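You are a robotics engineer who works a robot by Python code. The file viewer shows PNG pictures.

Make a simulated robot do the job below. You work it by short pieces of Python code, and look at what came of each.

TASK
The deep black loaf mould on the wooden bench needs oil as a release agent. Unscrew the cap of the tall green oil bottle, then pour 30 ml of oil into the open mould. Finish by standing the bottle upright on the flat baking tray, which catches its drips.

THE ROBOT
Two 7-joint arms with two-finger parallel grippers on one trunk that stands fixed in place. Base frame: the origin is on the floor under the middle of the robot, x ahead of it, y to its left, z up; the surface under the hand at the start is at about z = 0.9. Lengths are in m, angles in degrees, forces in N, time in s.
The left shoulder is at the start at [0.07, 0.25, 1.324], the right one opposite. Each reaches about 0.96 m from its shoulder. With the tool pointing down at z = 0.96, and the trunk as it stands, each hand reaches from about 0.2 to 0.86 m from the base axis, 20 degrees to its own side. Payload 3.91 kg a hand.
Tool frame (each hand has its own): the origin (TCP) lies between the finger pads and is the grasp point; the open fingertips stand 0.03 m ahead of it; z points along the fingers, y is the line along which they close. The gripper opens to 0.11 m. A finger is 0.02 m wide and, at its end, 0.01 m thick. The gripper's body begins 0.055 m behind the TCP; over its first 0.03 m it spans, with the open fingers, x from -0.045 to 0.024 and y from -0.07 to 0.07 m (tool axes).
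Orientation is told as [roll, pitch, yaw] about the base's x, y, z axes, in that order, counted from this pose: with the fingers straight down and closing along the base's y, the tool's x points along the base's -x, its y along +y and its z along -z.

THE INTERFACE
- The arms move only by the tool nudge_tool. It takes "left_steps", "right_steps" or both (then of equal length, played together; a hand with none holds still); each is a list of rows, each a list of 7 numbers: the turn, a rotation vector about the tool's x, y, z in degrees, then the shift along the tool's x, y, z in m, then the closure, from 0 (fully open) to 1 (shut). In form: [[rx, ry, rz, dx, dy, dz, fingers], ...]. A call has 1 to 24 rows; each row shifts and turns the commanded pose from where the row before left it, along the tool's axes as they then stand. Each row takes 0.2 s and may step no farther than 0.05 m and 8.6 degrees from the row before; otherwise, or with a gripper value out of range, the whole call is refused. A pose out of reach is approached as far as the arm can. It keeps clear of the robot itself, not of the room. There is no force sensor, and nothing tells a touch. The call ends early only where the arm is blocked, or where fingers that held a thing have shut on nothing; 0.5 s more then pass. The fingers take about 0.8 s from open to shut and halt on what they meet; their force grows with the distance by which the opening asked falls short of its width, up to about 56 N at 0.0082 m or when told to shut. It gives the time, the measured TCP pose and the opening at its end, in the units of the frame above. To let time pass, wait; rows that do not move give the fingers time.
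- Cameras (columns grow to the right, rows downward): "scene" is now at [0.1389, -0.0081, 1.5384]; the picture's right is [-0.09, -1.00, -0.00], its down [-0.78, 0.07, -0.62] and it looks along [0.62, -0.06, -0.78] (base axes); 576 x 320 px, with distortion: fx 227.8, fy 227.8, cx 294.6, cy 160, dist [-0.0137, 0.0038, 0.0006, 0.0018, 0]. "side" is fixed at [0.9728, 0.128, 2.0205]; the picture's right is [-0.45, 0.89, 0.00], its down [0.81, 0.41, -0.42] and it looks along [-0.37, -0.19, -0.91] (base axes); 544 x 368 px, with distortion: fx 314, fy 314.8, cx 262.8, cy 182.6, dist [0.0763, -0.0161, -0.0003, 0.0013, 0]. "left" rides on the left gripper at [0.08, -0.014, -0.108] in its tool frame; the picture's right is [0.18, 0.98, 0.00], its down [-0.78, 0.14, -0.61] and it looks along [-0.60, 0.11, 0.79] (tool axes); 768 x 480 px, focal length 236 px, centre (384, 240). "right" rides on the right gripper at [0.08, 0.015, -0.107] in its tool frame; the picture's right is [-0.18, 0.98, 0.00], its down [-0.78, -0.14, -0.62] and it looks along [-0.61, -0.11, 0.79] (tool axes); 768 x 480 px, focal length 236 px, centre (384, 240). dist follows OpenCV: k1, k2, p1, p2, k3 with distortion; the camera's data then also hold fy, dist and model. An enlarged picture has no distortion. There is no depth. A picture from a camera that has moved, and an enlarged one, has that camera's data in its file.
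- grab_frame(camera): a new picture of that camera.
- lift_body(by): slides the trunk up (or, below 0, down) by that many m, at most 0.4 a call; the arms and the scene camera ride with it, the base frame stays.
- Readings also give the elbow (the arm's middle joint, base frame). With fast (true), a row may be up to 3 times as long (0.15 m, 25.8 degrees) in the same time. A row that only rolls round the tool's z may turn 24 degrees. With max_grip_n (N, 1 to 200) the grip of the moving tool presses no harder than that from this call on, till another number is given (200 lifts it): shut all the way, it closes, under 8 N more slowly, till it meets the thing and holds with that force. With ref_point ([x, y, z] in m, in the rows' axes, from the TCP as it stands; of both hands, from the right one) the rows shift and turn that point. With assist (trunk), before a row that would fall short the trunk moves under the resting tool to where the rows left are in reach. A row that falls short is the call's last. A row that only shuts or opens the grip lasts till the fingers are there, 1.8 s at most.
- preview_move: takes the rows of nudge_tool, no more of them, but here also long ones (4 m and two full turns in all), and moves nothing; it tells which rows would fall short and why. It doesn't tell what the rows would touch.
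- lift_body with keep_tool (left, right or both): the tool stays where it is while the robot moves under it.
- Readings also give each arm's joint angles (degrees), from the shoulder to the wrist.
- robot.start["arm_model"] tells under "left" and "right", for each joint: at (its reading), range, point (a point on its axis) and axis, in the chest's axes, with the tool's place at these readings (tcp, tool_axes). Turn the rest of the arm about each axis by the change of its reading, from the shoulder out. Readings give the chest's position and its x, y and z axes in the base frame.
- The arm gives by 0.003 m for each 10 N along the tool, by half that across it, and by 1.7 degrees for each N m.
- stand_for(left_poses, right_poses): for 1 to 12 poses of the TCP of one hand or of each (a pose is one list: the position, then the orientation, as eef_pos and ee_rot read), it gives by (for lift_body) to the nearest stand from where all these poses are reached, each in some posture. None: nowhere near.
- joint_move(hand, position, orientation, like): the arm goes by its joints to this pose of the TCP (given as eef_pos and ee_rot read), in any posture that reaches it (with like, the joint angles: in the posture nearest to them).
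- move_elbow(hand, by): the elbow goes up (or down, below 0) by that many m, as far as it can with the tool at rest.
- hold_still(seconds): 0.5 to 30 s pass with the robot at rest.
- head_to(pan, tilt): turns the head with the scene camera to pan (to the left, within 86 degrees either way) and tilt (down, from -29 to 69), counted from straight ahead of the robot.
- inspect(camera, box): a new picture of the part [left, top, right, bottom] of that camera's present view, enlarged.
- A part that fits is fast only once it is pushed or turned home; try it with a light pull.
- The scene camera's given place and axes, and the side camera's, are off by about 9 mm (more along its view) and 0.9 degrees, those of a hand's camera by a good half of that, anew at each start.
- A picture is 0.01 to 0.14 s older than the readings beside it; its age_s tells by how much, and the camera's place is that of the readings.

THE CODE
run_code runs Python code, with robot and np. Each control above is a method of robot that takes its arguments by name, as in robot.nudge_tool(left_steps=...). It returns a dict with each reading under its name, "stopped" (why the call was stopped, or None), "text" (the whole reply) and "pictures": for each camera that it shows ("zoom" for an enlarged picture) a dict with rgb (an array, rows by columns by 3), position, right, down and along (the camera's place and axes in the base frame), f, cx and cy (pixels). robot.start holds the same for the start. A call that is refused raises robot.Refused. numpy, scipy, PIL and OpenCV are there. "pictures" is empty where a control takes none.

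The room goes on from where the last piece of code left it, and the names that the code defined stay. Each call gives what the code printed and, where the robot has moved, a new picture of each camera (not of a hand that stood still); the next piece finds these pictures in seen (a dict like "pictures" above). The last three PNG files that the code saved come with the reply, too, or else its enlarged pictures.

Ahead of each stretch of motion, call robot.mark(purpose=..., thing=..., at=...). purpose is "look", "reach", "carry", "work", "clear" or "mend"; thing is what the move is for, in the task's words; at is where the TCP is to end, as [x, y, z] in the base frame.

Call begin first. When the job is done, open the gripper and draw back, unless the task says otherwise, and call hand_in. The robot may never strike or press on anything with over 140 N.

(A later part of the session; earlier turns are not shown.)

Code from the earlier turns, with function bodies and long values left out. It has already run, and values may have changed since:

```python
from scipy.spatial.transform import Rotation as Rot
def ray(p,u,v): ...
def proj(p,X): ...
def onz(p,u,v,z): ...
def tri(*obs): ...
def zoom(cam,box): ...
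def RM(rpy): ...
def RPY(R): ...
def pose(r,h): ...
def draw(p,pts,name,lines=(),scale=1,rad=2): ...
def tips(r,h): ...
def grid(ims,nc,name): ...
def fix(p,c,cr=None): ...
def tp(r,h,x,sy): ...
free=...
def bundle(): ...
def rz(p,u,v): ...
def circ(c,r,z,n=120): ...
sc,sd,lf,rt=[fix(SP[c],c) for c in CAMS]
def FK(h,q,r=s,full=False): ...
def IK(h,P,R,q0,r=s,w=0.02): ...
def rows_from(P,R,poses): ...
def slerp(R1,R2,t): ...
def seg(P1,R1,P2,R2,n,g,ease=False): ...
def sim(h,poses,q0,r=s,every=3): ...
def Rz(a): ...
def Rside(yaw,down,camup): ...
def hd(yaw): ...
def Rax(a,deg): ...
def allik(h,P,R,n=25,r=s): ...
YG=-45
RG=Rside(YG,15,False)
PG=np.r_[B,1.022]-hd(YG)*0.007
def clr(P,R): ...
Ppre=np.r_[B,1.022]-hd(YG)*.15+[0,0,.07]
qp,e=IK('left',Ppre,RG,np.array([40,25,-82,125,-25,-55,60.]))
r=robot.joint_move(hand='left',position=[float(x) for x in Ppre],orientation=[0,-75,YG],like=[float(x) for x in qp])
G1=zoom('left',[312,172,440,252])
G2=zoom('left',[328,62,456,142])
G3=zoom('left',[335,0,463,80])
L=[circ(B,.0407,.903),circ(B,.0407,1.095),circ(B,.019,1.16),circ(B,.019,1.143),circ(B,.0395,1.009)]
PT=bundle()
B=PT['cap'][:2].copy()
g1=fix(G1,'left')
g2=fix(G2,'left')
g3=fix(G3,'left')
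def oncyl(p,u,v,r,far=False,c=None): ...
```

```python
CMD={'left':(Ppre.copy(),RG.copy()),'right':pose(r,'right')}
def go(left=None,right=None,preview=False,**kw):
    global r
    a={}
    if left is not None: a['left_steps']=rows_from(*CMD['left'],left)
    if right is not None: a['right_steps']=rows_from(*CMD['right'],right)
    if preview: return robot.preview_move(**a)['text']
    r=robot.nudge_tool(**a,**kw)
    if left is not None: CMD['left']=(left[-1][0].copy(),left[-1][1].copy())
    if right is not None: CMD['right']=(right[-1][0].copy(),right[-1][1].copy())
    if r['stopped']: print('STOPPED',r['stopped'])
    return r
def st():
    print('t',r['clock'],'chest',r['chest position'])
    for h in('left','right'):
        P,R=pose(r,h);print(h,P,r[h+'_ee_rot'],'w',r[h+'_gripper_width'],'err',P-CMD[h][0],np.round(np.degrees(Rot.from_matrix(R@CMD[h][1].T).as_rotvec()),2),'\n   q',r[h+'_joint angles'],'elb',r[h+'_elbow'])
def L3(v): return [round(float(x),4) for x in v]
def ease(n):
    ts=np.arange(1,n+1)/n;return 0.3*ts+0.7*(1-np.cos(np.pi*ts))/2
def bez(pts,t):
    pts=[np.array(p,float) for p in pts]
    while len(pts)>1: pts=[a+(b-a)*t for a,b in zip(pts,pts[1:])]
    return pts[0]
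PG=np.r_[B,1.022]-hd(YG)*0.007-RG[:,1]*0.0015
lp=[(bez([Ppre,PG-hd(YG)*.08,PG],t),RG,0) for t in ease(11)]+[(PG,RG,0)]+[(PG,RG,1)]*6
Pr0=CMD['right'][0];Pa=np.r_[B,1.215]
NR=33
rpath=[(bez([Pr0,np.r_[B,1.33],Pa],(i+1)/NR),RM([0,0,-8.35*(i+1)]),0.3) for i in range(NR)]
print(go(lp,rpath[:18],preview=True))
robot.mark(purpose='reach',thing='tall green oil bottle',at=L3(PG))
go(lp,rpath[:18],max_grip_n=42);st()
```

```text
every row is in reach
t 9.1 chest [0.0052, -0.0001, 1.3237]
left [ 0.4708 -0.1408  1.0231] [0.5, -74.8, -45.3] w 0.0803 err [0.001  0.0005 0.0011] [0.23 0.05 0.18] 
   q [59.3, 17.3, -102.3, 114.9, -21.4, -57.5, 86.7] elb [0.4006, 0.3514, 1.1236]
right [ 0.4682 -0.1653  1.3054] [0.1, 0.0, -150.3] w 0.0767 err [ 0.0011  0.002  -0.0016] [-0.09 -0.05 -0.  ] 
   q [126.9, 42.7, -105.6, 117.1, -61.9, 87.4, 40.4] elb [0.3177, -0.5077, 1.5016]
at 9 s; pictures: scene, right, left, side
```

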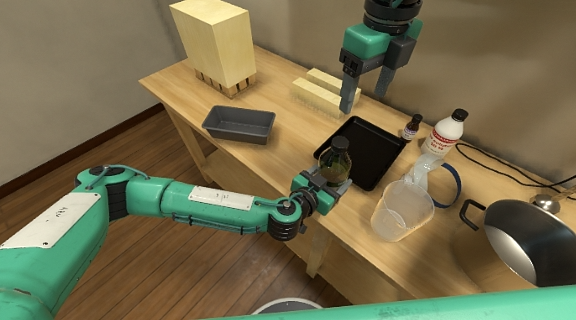

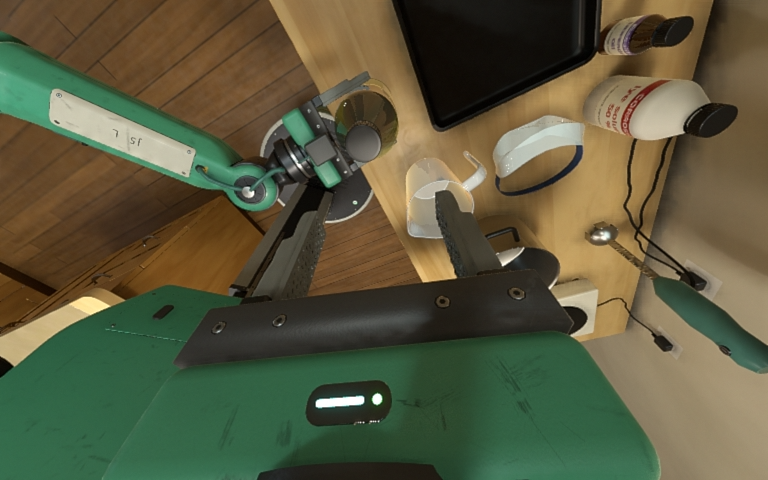

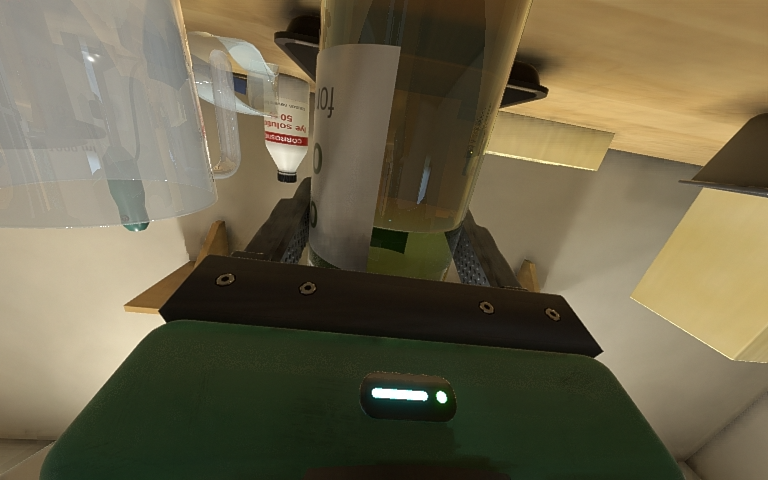

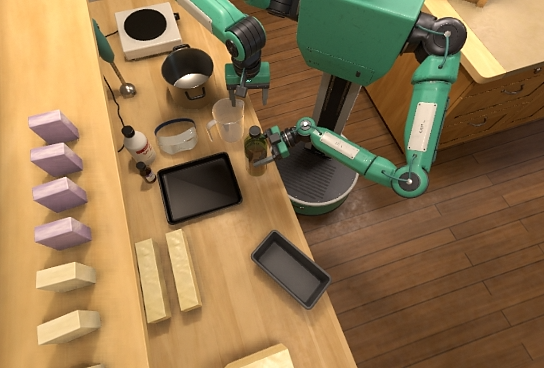

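```python
r2=r;S2=dict(seen)
H1=zoom('right',[300,90,428,170]);H2=zoom('left',[355,190,483,270]);H3=zoom('scene',[290,128,386,181]);H4=zoom('side',[215,110,305,171])
L=[circ(B,.019,1.161),circ(B,.019,1.146),circ(B,.04,1.0113)]
draw(fix(H1,'right'),[np.r_[B,1.161]],'a.png',L,scale=2);draw(fix(H2,'left'),[],'b.png',L,scale=2)
grid([draw(fix(H3,'scene'),[np.r_[B,1.161]],None,L),draw(fix(H4,'side'),[np.r_[B,1.161]],None,L)],2,'c.png')
```

```text
at 9 s; pictures: a.png, b.png, c.png
```

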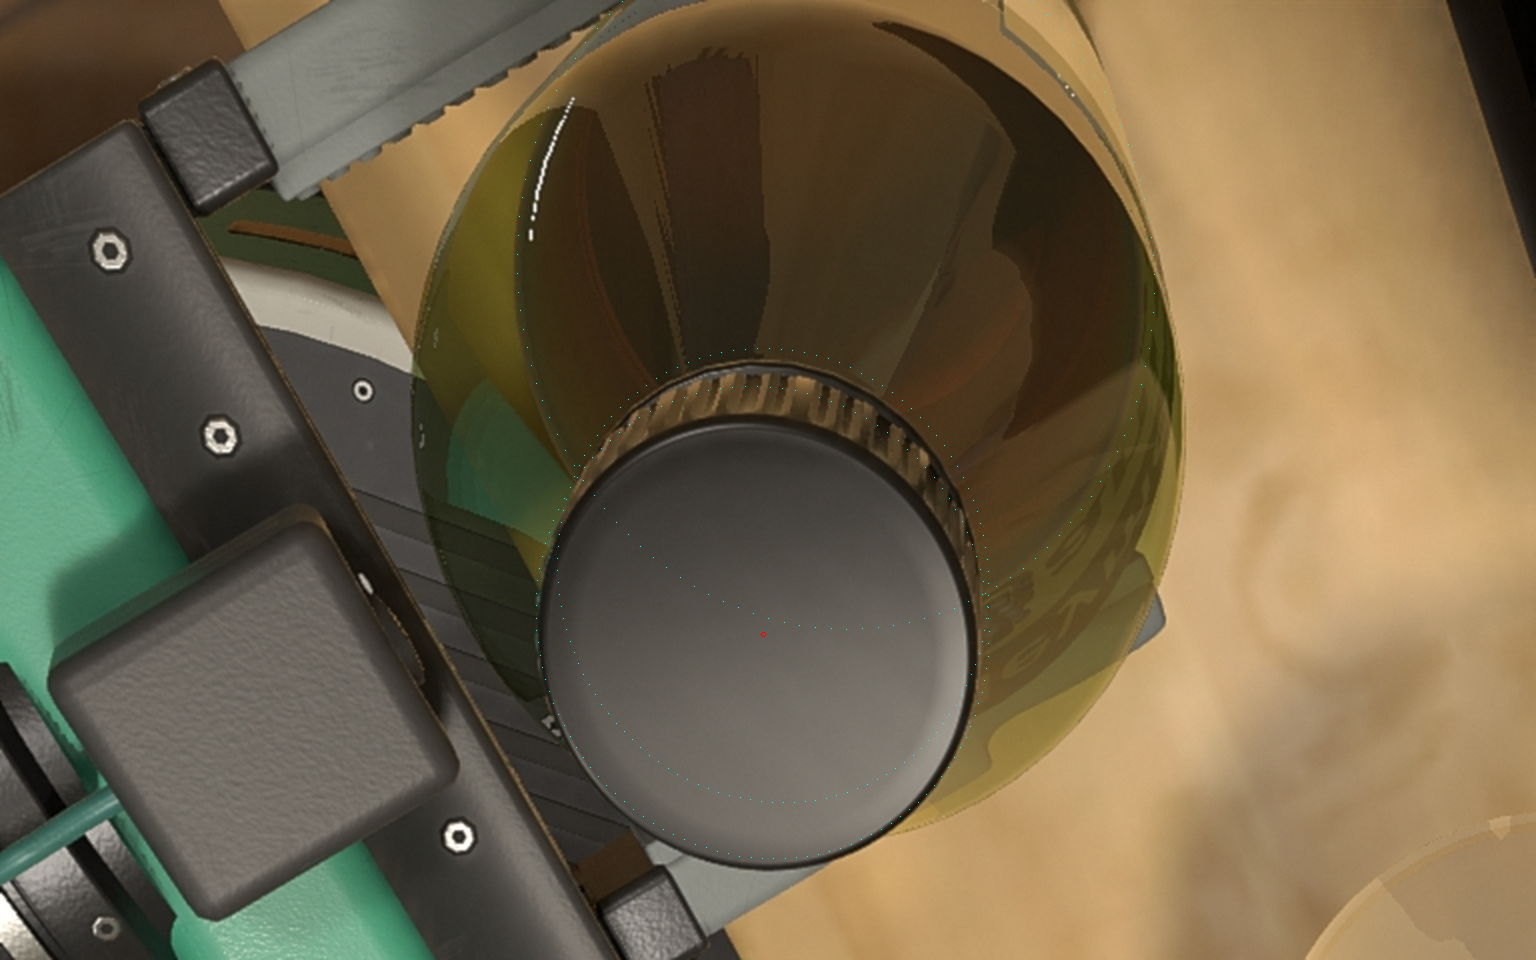

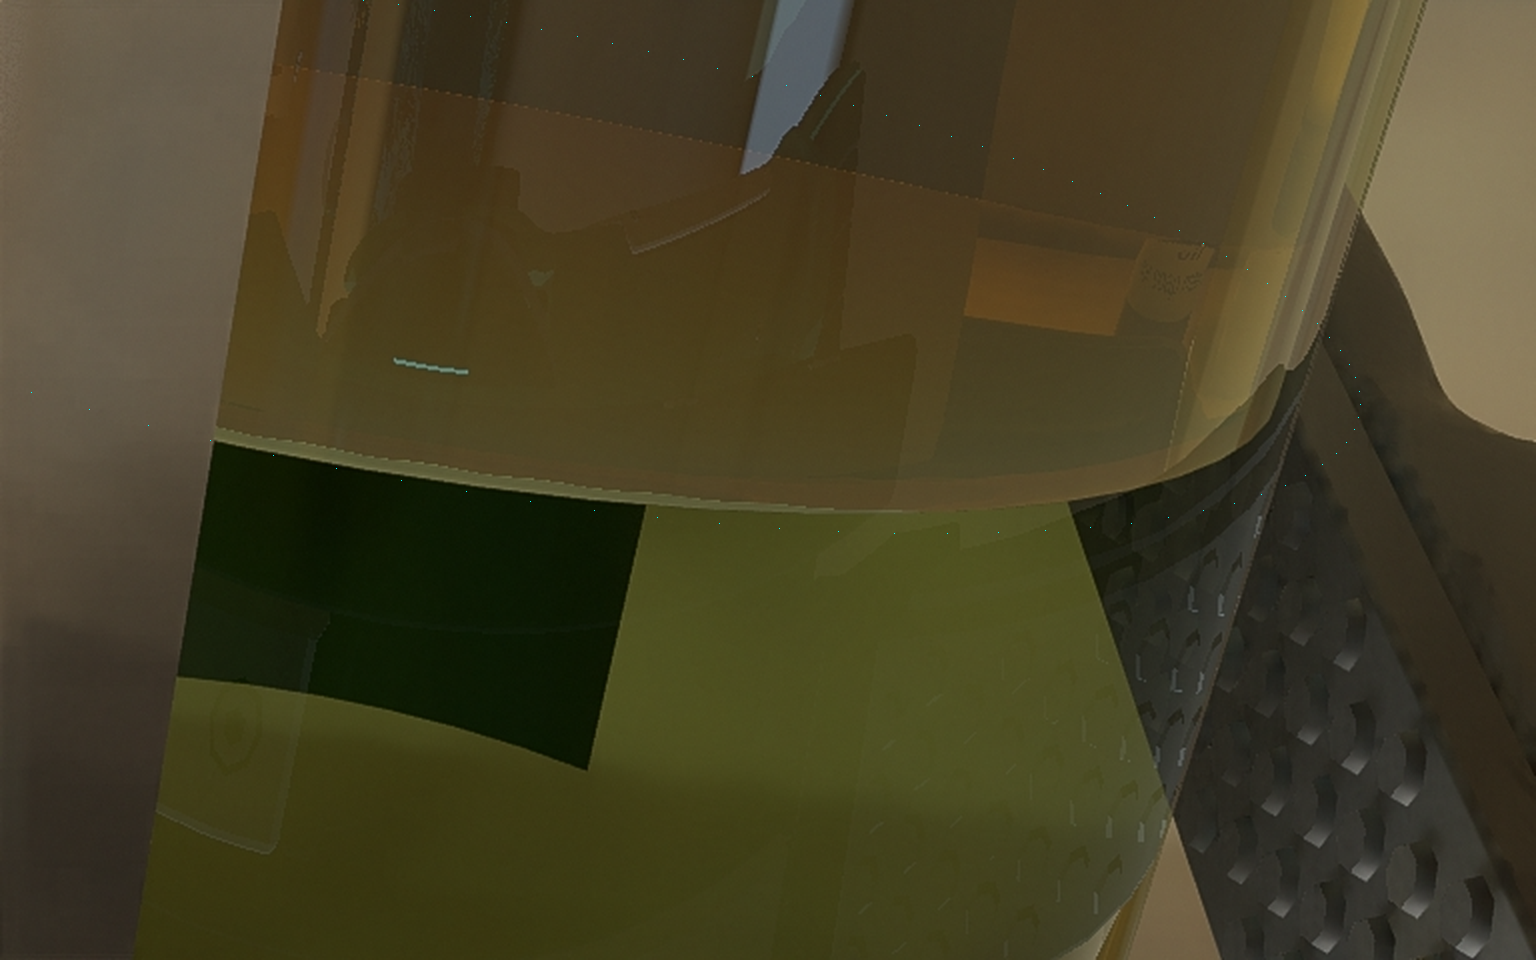

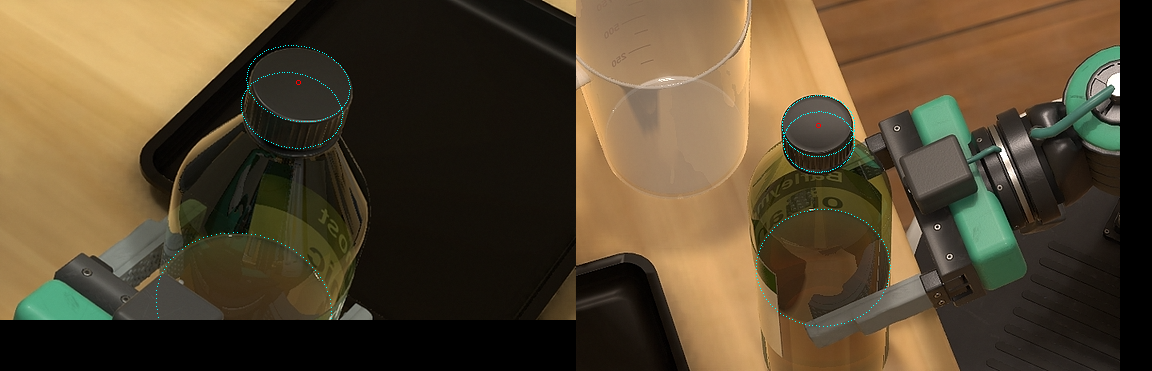

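```python
capP=onz(fix(H1,'right'),759/2,644/2,1.161);print(capP)
Cc=(capP[:2]+B)/2
CMD['right']=(pose(r,'right')[0],CMD['right'][1])
P0=CMD['right'][0];Pc=np.r_[Cc,1.178]
n=16;ts=[1-(1-(i+1)/n)**1.35 for i in range(n)]
yaws=[max(-150.3-8.4*(i+1),-268) for i in range(n)]
rp=[(bez([P0,np.r_[Cc,1.27],np.r_[Cc,1.23],Pc],t),RM([0,0,y]),0.4) for t,y in zip(ts,yaws)]
print(go(right=rp,preview=True))
robot.mark(purpose='reach',thing='cap of the oil bottle',at=L3(Pc))
go(right=rp,max_grip_n=200);st()
I1=zoom('right',[310,140,460,234]);I2=zoom('scene',[290,118,386,171]);I3=zoom('side',[215,100,305,161])
L=[circ(Cc,.019,1.161),circ(Cc,.019,1.146)]
draw(fix(I1,'right'),tips(r,'right'),'a.png',L,scale=2)
grid([draw(fix(I2,'scene'),tips(r,'right'),None,L,scale=2),draw(fix(I3,'side'),tips(r,'right'),None,L,scale=2)],1,'c.png')
```

```text
[ 0.4749 -0.1451  1.161 ]
every row is in reach
t 13.5 chest [0.0043, -0.0011, 1.3232]
left [ 0.4708 -0.1408  1.0231] [0.4, -74.9, -45.2] w 0.0803 err [0.001  0.0005 0.0011] [ 0.14 -0.    0.19] 
   q [59.2, 17.3, -102.3, 114.8, -21.5, -57.4, 86.7] elb [0.4006, 0.3514, 1.1236]
right [ 0.4732 -0.1466  1.1796] [0.1, 0.0, 92.0] w 0.0659 err [-0.0022 -0.0015  0.0016] [-0.   0.1  0. ] 
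   q [129.1, 33.3, -128.0, 121.0, -67.3, 63.4, 159.3] elb [0.3421, -0.4569, 1.533]
at 13 s; pictures: scene, right, side, a.png, c.png
```

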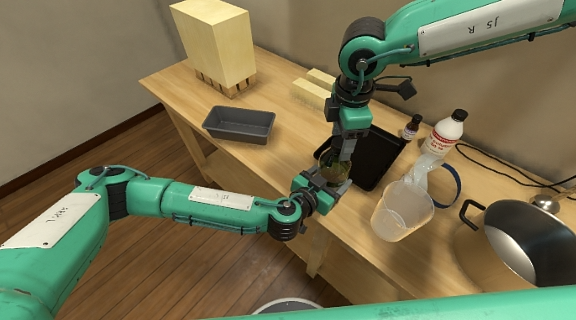

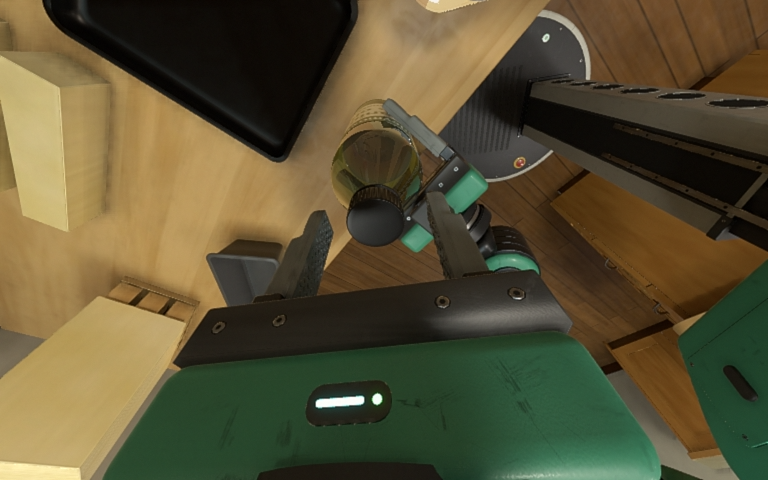

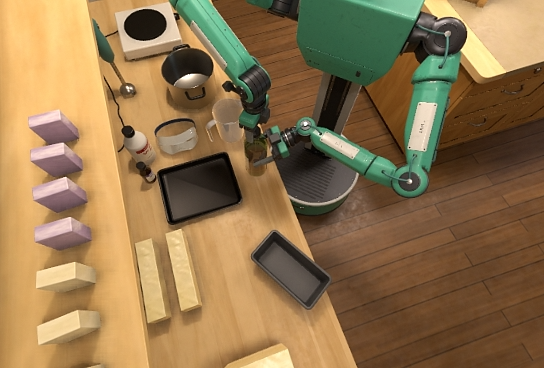

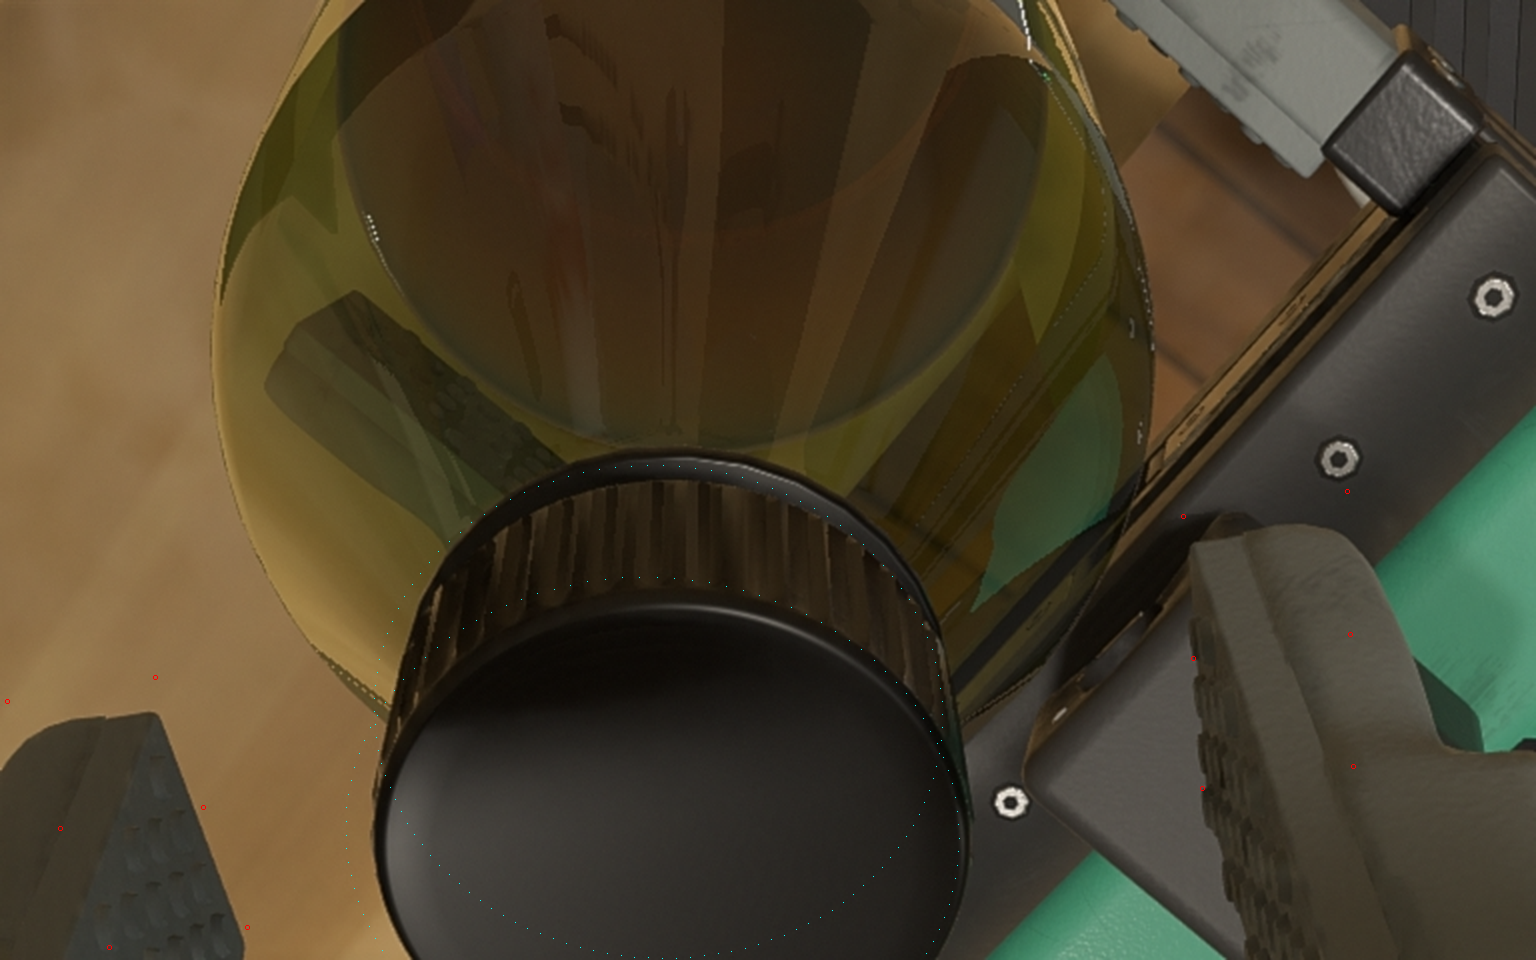

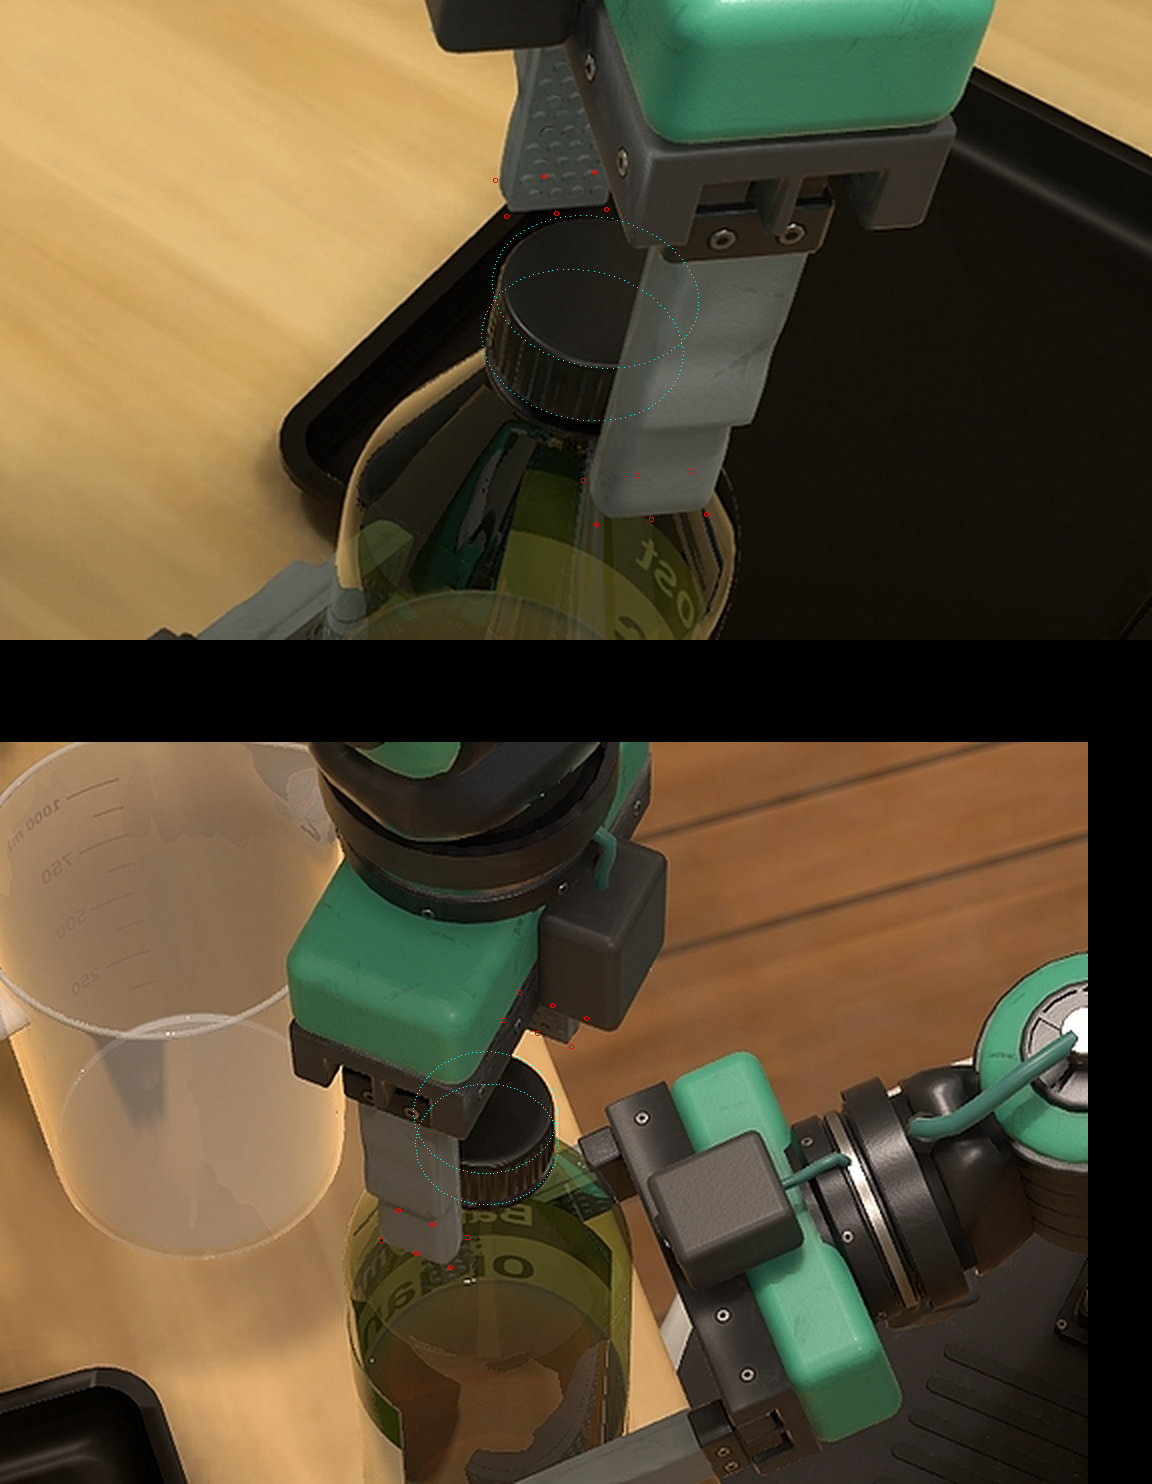

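```python
P0,R0r=CMD['right']
Pc=P0+R0r@np.array([-0.0005,-0.0015,0.001])
robot.mark(purpose='work',thing='cap of the oil bottle',at=L3(np.r_[Cc,1.181]))
rp=[(Pc,R0r,0.55)]+[(Pc,R0r,1)]*2
yaw=-268
for i in range(10):
    yaw+=8.5 if i else 5;rp.append((Pc+[0,0,0.003*(yaw+268)/360],RM([0,0,yaw]),1))
go(right=rp);st()
I4=zoom('right',[310,160,460,254]);I5=zoom('scene',[290,118,386,171]);I6=zoom('left',[355,190,483,270])
grid([draw(I4,[],None),draw(I5,[],None),draw(H2,[],None),draw(I6,[],None)],2,'a.png')
```

```text
t 16.6 chest [0.0045, -0.0013, 1.3228]
left [ 0.4707 -0.1409  1.0231] [0.1, -74.7, -45.0] w 0.0803 err [0.0009 0.0004 0.0011] [0.23 0.19 0.1 ] 
   q [59.1, 17.3, -102.3, 114.9, -21.5, -57.7, 86.7] elb [0.4025, 0.3522, 1.1206]
right [ 0.4753 -0.1463  1.1802] [0.3, 0.4, 173.3] w 0.0363 err [-0.0016 -0.0017  0.0025] [-0.34 -0.36 -0.2 ] 
   q [122.1, 36.9, -119.3, 120.9, -72.4, 70.7, 81.1] elb [0.3542, -0.4764, 1.4889]
at 17 s; pictures: scene, right, side, a.png
```

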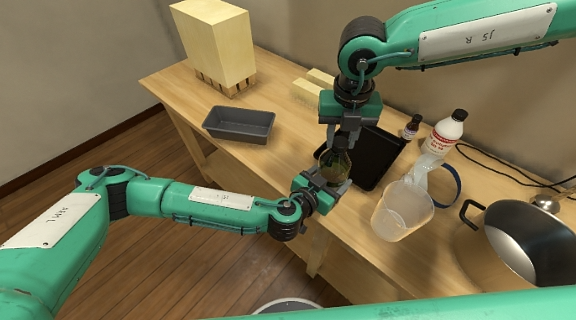

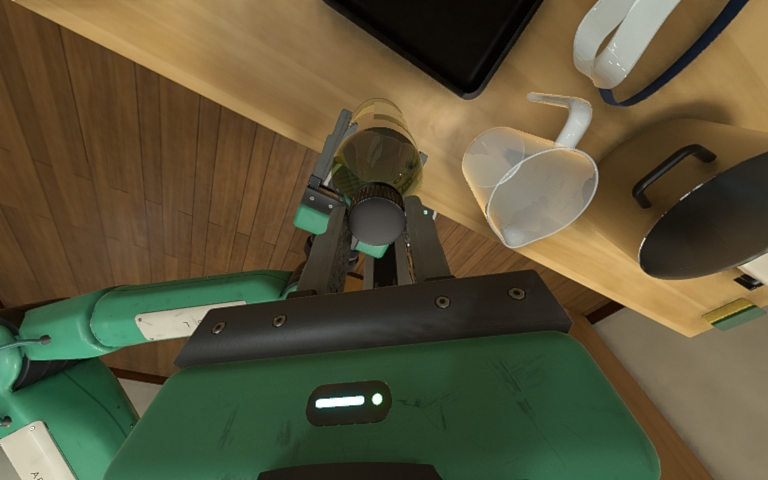

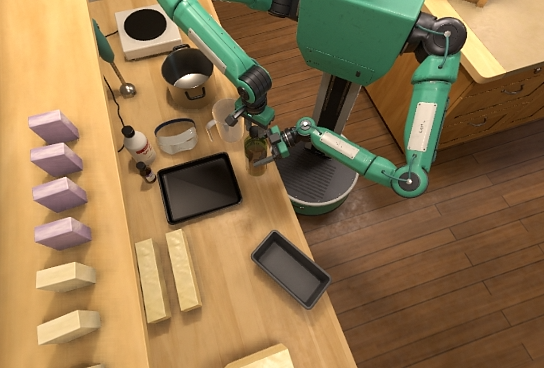

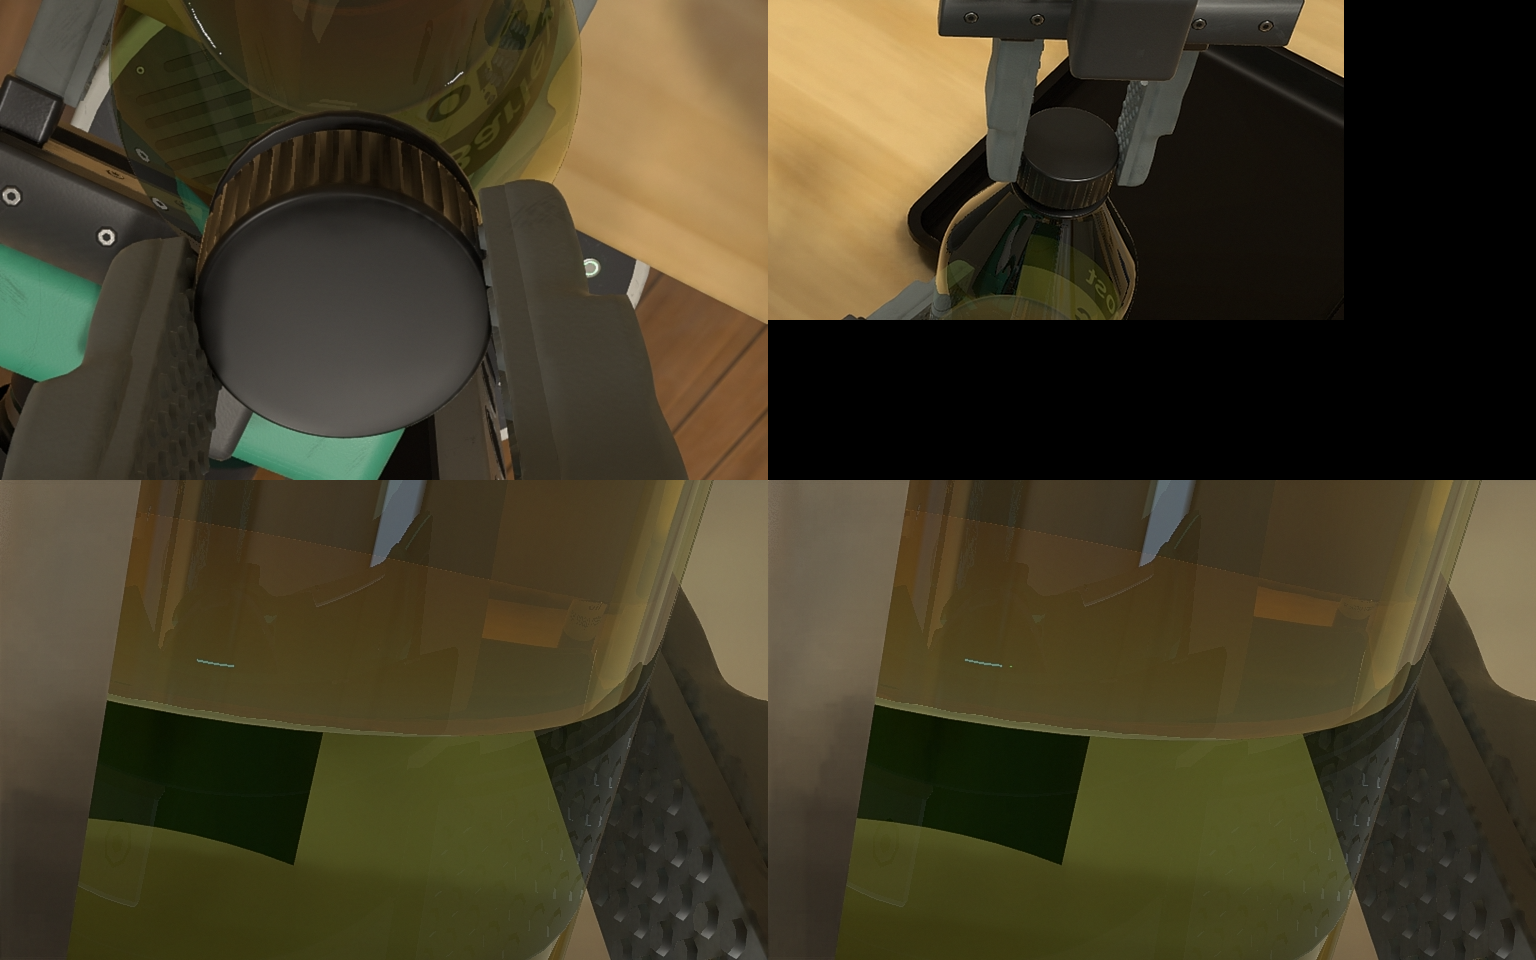

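```python
P0,_=CMD['right'];y0=yaw
def turn(P0,y0,tot,n,pitch=0.0035): return [(P0+[0,0,pitch*tot/360*(i+1)/n],RM([0,0,y0+tot*(i+1)/n]),1) for i in range(n)]
for tot in(250,260,270,280): print(tot,go(right=turn(P0,y0,tot,20),preview=True))
tot=255
try:
    go(right=turn(P0,y0,tot,18))
except robot.Refused as e:
    print('refused',e)
    rp=turn(P0,y0,tot,30);go(right=rp[:15]);go(right=rp[15:])
yaw=y0+tot;st()
I7=zoom('right',[310,160,460,254]);I8=zoom('scene',[290,118,386,171]);I9=zoom('left',[355,190,483,270]);I10=zoom('side',[215,100,305,161])
grid([draw(I7,[],None),draw(I8,[],None),draw(I9,[],None),draw(I10,[],None)],2,'a.png')
```

```text
250 every row is in reach
260 every row is in reach
270 right hand would fall short: row 20 (row 20: joint 7 at its end (1 is at the shoulder); short by 0.0 m and 13.0 degrees; another posture of the arm reaches the last pose; with assist the robot looks for a place from which the rows are in reach)
280 right hand would fall short: row 19, 20 (row 19: joint 7 at its end (1 is at the shoulder); short by 0.0 m and 8.0 degrees; another posture of the arm reaches the last pose; with assist the robot looks for a place from which the rows are in reach)
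t 20.7 chest [0.0041, -0.0013, 1.3233]
left [ 0.4697 -0.1402  1.0223] [-0.8, -74.8, -44.1] w 0.0803 err [-0.0001  0.0011  0.0003] [-0.01  0.29  0.13] 
   q [59.0, 17.4, -102.3, 114.8, -21.7, -57.3, 86.9] elb [0.3981, 0.3495, 1.1218]
right [ 0.476  -0.146   1.1827] [0.0, 0.0, 68.8] w 0.0363 err [-0.0009 -0.0014  0.0025] [0.  0.  0.3] 
   q [106.4, 41.5, -100.7, 120.8, -79.6, 84.0, -171.2] elb [0.3734, -0.4986, 1.4086]
at 21 s; pictures: scene, right, side, a.png
```

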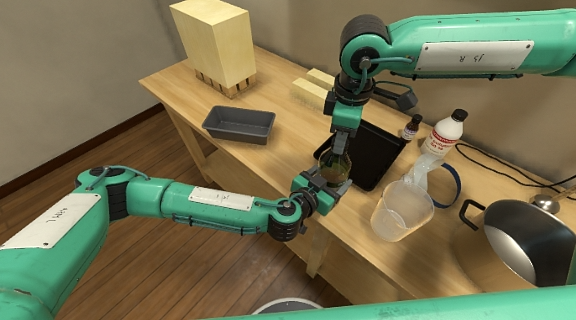

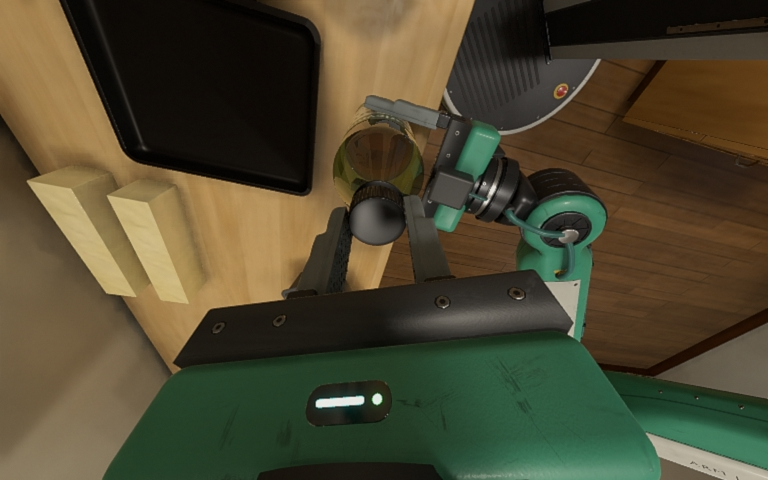

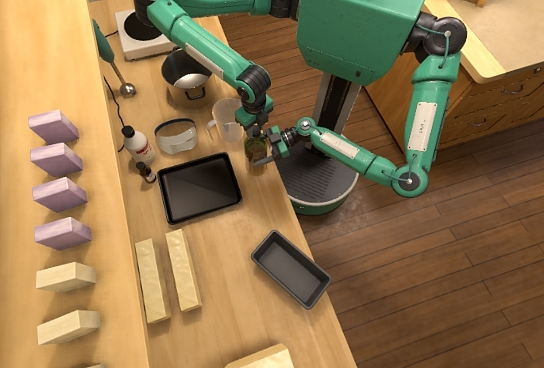

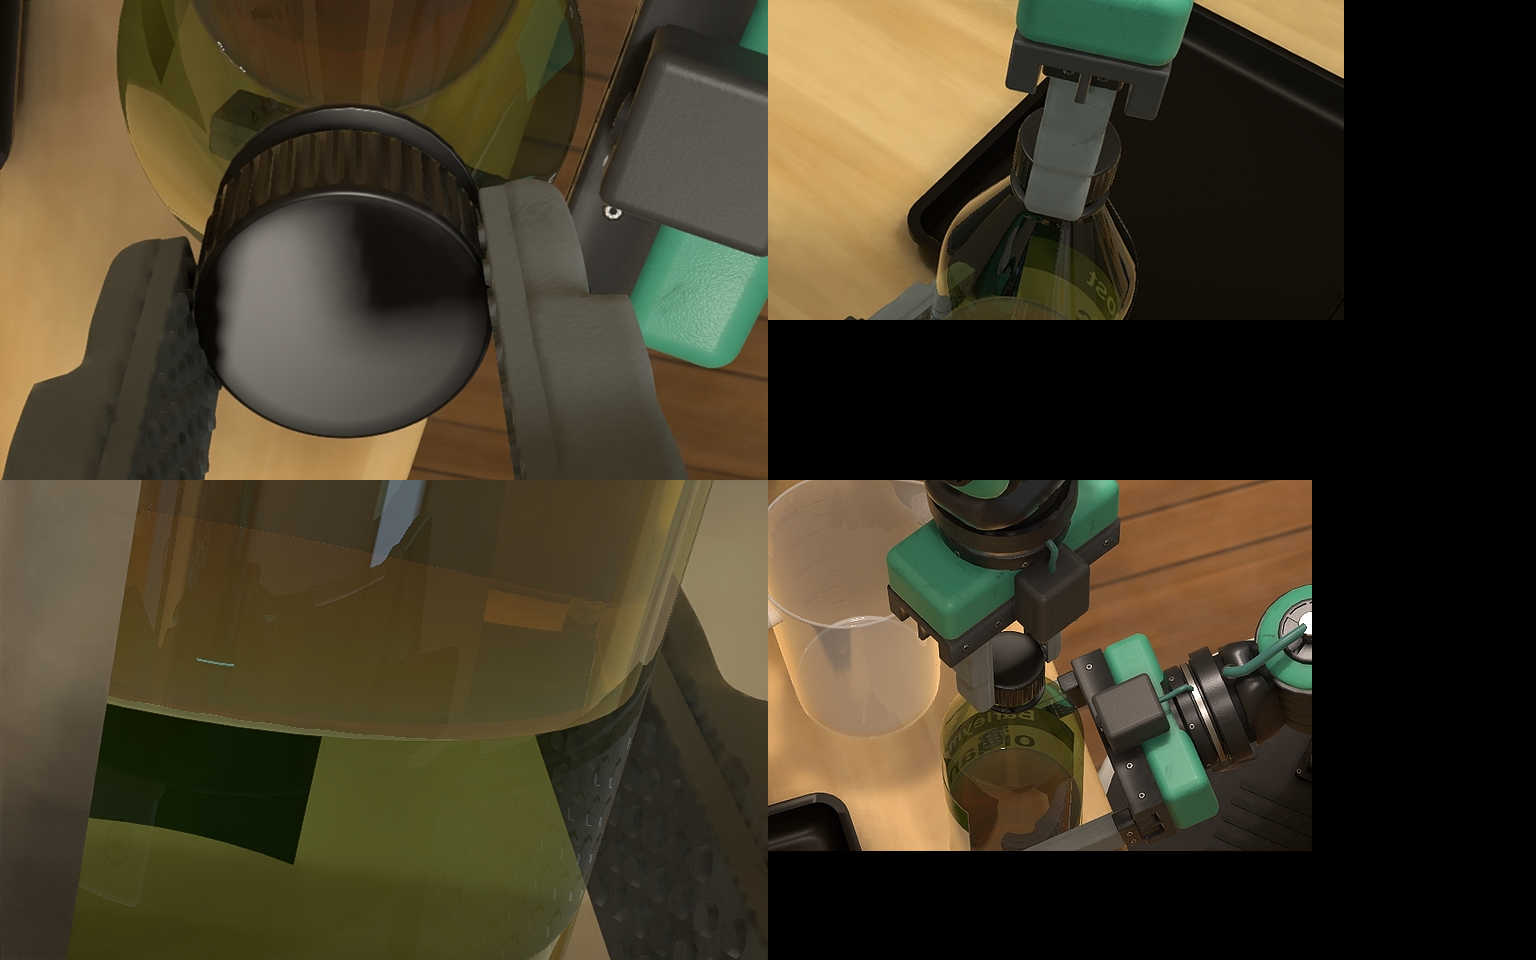

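```python
P0,R_=CMD['right']
go(right=[(P0+[0,0,.002],R_,1),(P0+[0,0,.004],R_,1)]);st()
I11=zoom('right',[310,160,460,254]);I12=zoom('scene',[290,118,386,171]);I13=zoom('side',[215,100,305,161])
grid([draw(I7,[],None),draw(I11,[],None),draw(I12,[],None),draw(I13,[],None)],2,'a.png')
```

```text
t 21.6 chest [0.0043, -0.0014, 1.3233]
left [ 0.4696 -0.1404  1.0223] [-0.6, -74.8, -44.3] w 0.0803 err [-0.0002  0.0009  0.0003] [0.03 0.25 0.12] 
   q [59.0, 17.4, -102.3, 114.8, -21.6, -57.4, 86.9] elb [0.3981, 0.3495, 1.1218]
right [ 0.475  -0.1457  1.1853] [-0.1, -0.1, 68.5] w 0.0363 err [-0.0019 -0.0011  0.0011] [ 0.06 -0.13 -0.  ] 
   q [106.7, 41.5, -100.5, 120.7, -79.3, 84.3, -171.0] elb [0.3692, -0.5017, 1.4107]
at 22 s; pictures: scene, right, side, a.png
```

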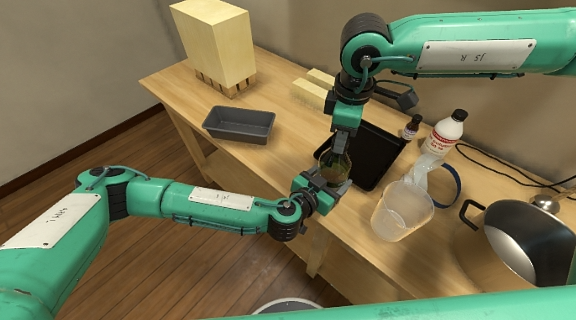

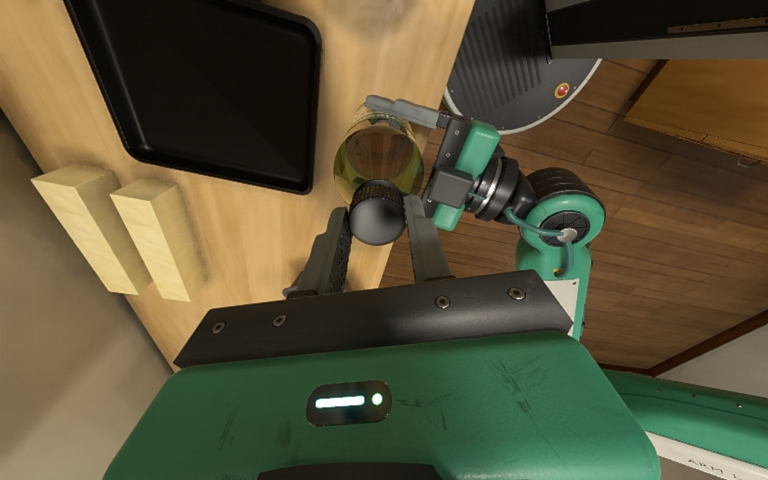

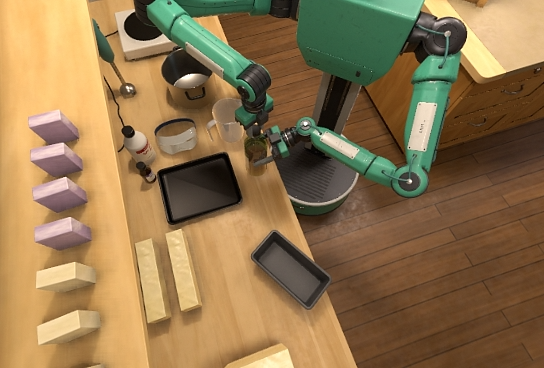

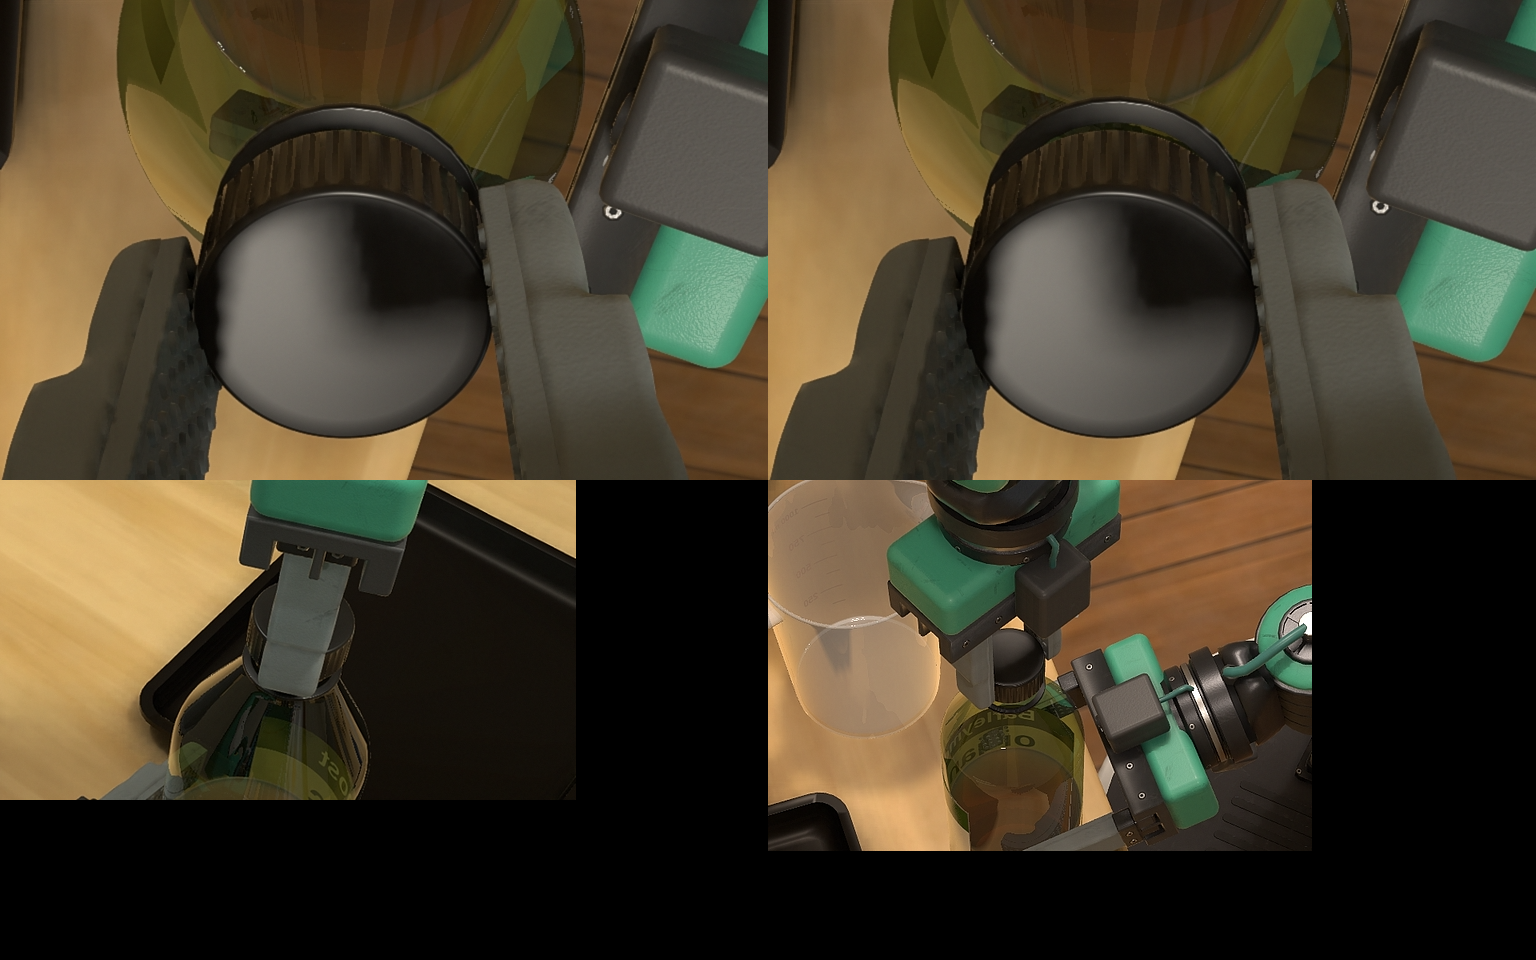

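```python
def resample(pts,n,e=True):
    pts=np.array(pts);d=np.r_[0,np.cumsum(np.linalg.norm(np.diff(pts,axis=0),axis=1))]
    ts=(ease(n) if e else np.arange(1,n+1)/n)*d[-1]
    return np.c_[[np.interp(ts,d,pts[:,k]) for k in range(3)]].T
P0,R_=CMD['right'];Pd=np.array([.735,-.105,.931]);Rd=RM([0,0,72])
Pu=P0+[0,0,.022]
pts=[P0]+[bez([Pu,Pu+[0,0,.05],Pd+[-.03,0,.33],Pd+[0,0,.14],Pd+[0,0,.012]],t) for t in np.linspace(0,1,60)]
pp=resample(pts,18)
rp=[(p,slerp(R_,Rd,max(0,(i-5)/12)),1) for i,p in enumerate(pp)]+[(Pd+[0,0,.005],Rd,1),(Pd,Rd,1)]
print(pp[:6]);sim('right',rp,r['right_joint angles'],r)
t=go(right=rp,preview=True);print(t)
if t.startswith('every'):
    robot.mark(purpose='carry',thing='cap of the oil bottle',at=L3(Pd))
    go(right=rp);st()
    J1=zoom('right',[310,160,460,254]);u,v=proj(sc,Pd-[0,0,.02])[0];J2=zoom('scene',[u-48,v-27,u+48,v+27]);J3=zoom('scene',[290,128,386,181])
    u,v=proj(fix(S2['left'],'left'),Pd-[0,0,.02])[0];J4=zoom('left',[u-64,v-40,u+64,v+40])
    grid([draw(j,[],None) for j in(J1,J2,J3,J4)],2,'a.png')
```

```text
[[ 0.4769 -0.1446  1.1948]
 [ 0.4776 -0.1444  1.2104]
 [ 0.4917 -0.142   1.2243]
 [ 0.5153 -0.138   1.2308]
 [ 0.5438 -0.1333  1.231 ]
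 [ 0.575  -0.1281  1.225 ]]
2 [ 0.492 -0.142  1.224] [  85.   38.  -70.  116.  -86.  107. -171.] 0.1 elb [ 0.4  -0.48  1.3 ] wr [ 0.49 -0.14  1.41]
5 [ 0.575 -0.128  1.225] [  87.   32.  -73.  104.  -90.  107. -171.] 39.8 elb [ 0.42 -0.44  1.31] wr [ 0.55 -0.11  1.42]
8 [ 0.665 -0.114  1.168] [  98.   27.  -97.   94.  -90.   85. -171.] 84.2 elb [ 0.43 -0.42  1.37] wr [ 0.6  -0.09  1.35]
11 [ 0.717 -0.107  1.074] [ 102.   20. -119.   87.  -90.   63. -171.] 103.2 elb [ 0.45 -0.37  1.4 ] wr [ 0.63 -0.08  1.25]
14 [ 0.733 -0.105  0.99 ] [ 100.   14. -132.   82.  -90.   49. -171.] 105.8 elb [ 0.46 -0.33  1.38] wr [ 0.63 -0.08  1.17]
17 [ 0.735 -0.105  0.943] [  98.   10. -138.   79.  -90.   43. -171.] 105.6 elb [ 0.46 -0.31  1.37] wr [ 0.63 -0.09  1.12]
19 [ 0.735 -0.105  0.931] [  98.   10. -139.   78.  -90.   41. -171.] 105.1 elb [ 0.46 -0.3   1.36] wr [ 0.63 -0.09  1.11]
right hand would fall short: row 5, 6, 7, 8, 9, 10, 11, 12, 13, 14, 15, 16, 17, 18 (row 5: joint 7 at its end (1 is at the shoulder); short by 0.031 m and 1.0 degrees; another posture of the arm reaches the last pose; with assist the robot looks for a place from which the rows are in reach)
at 22 s; pictures: scene, side
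```

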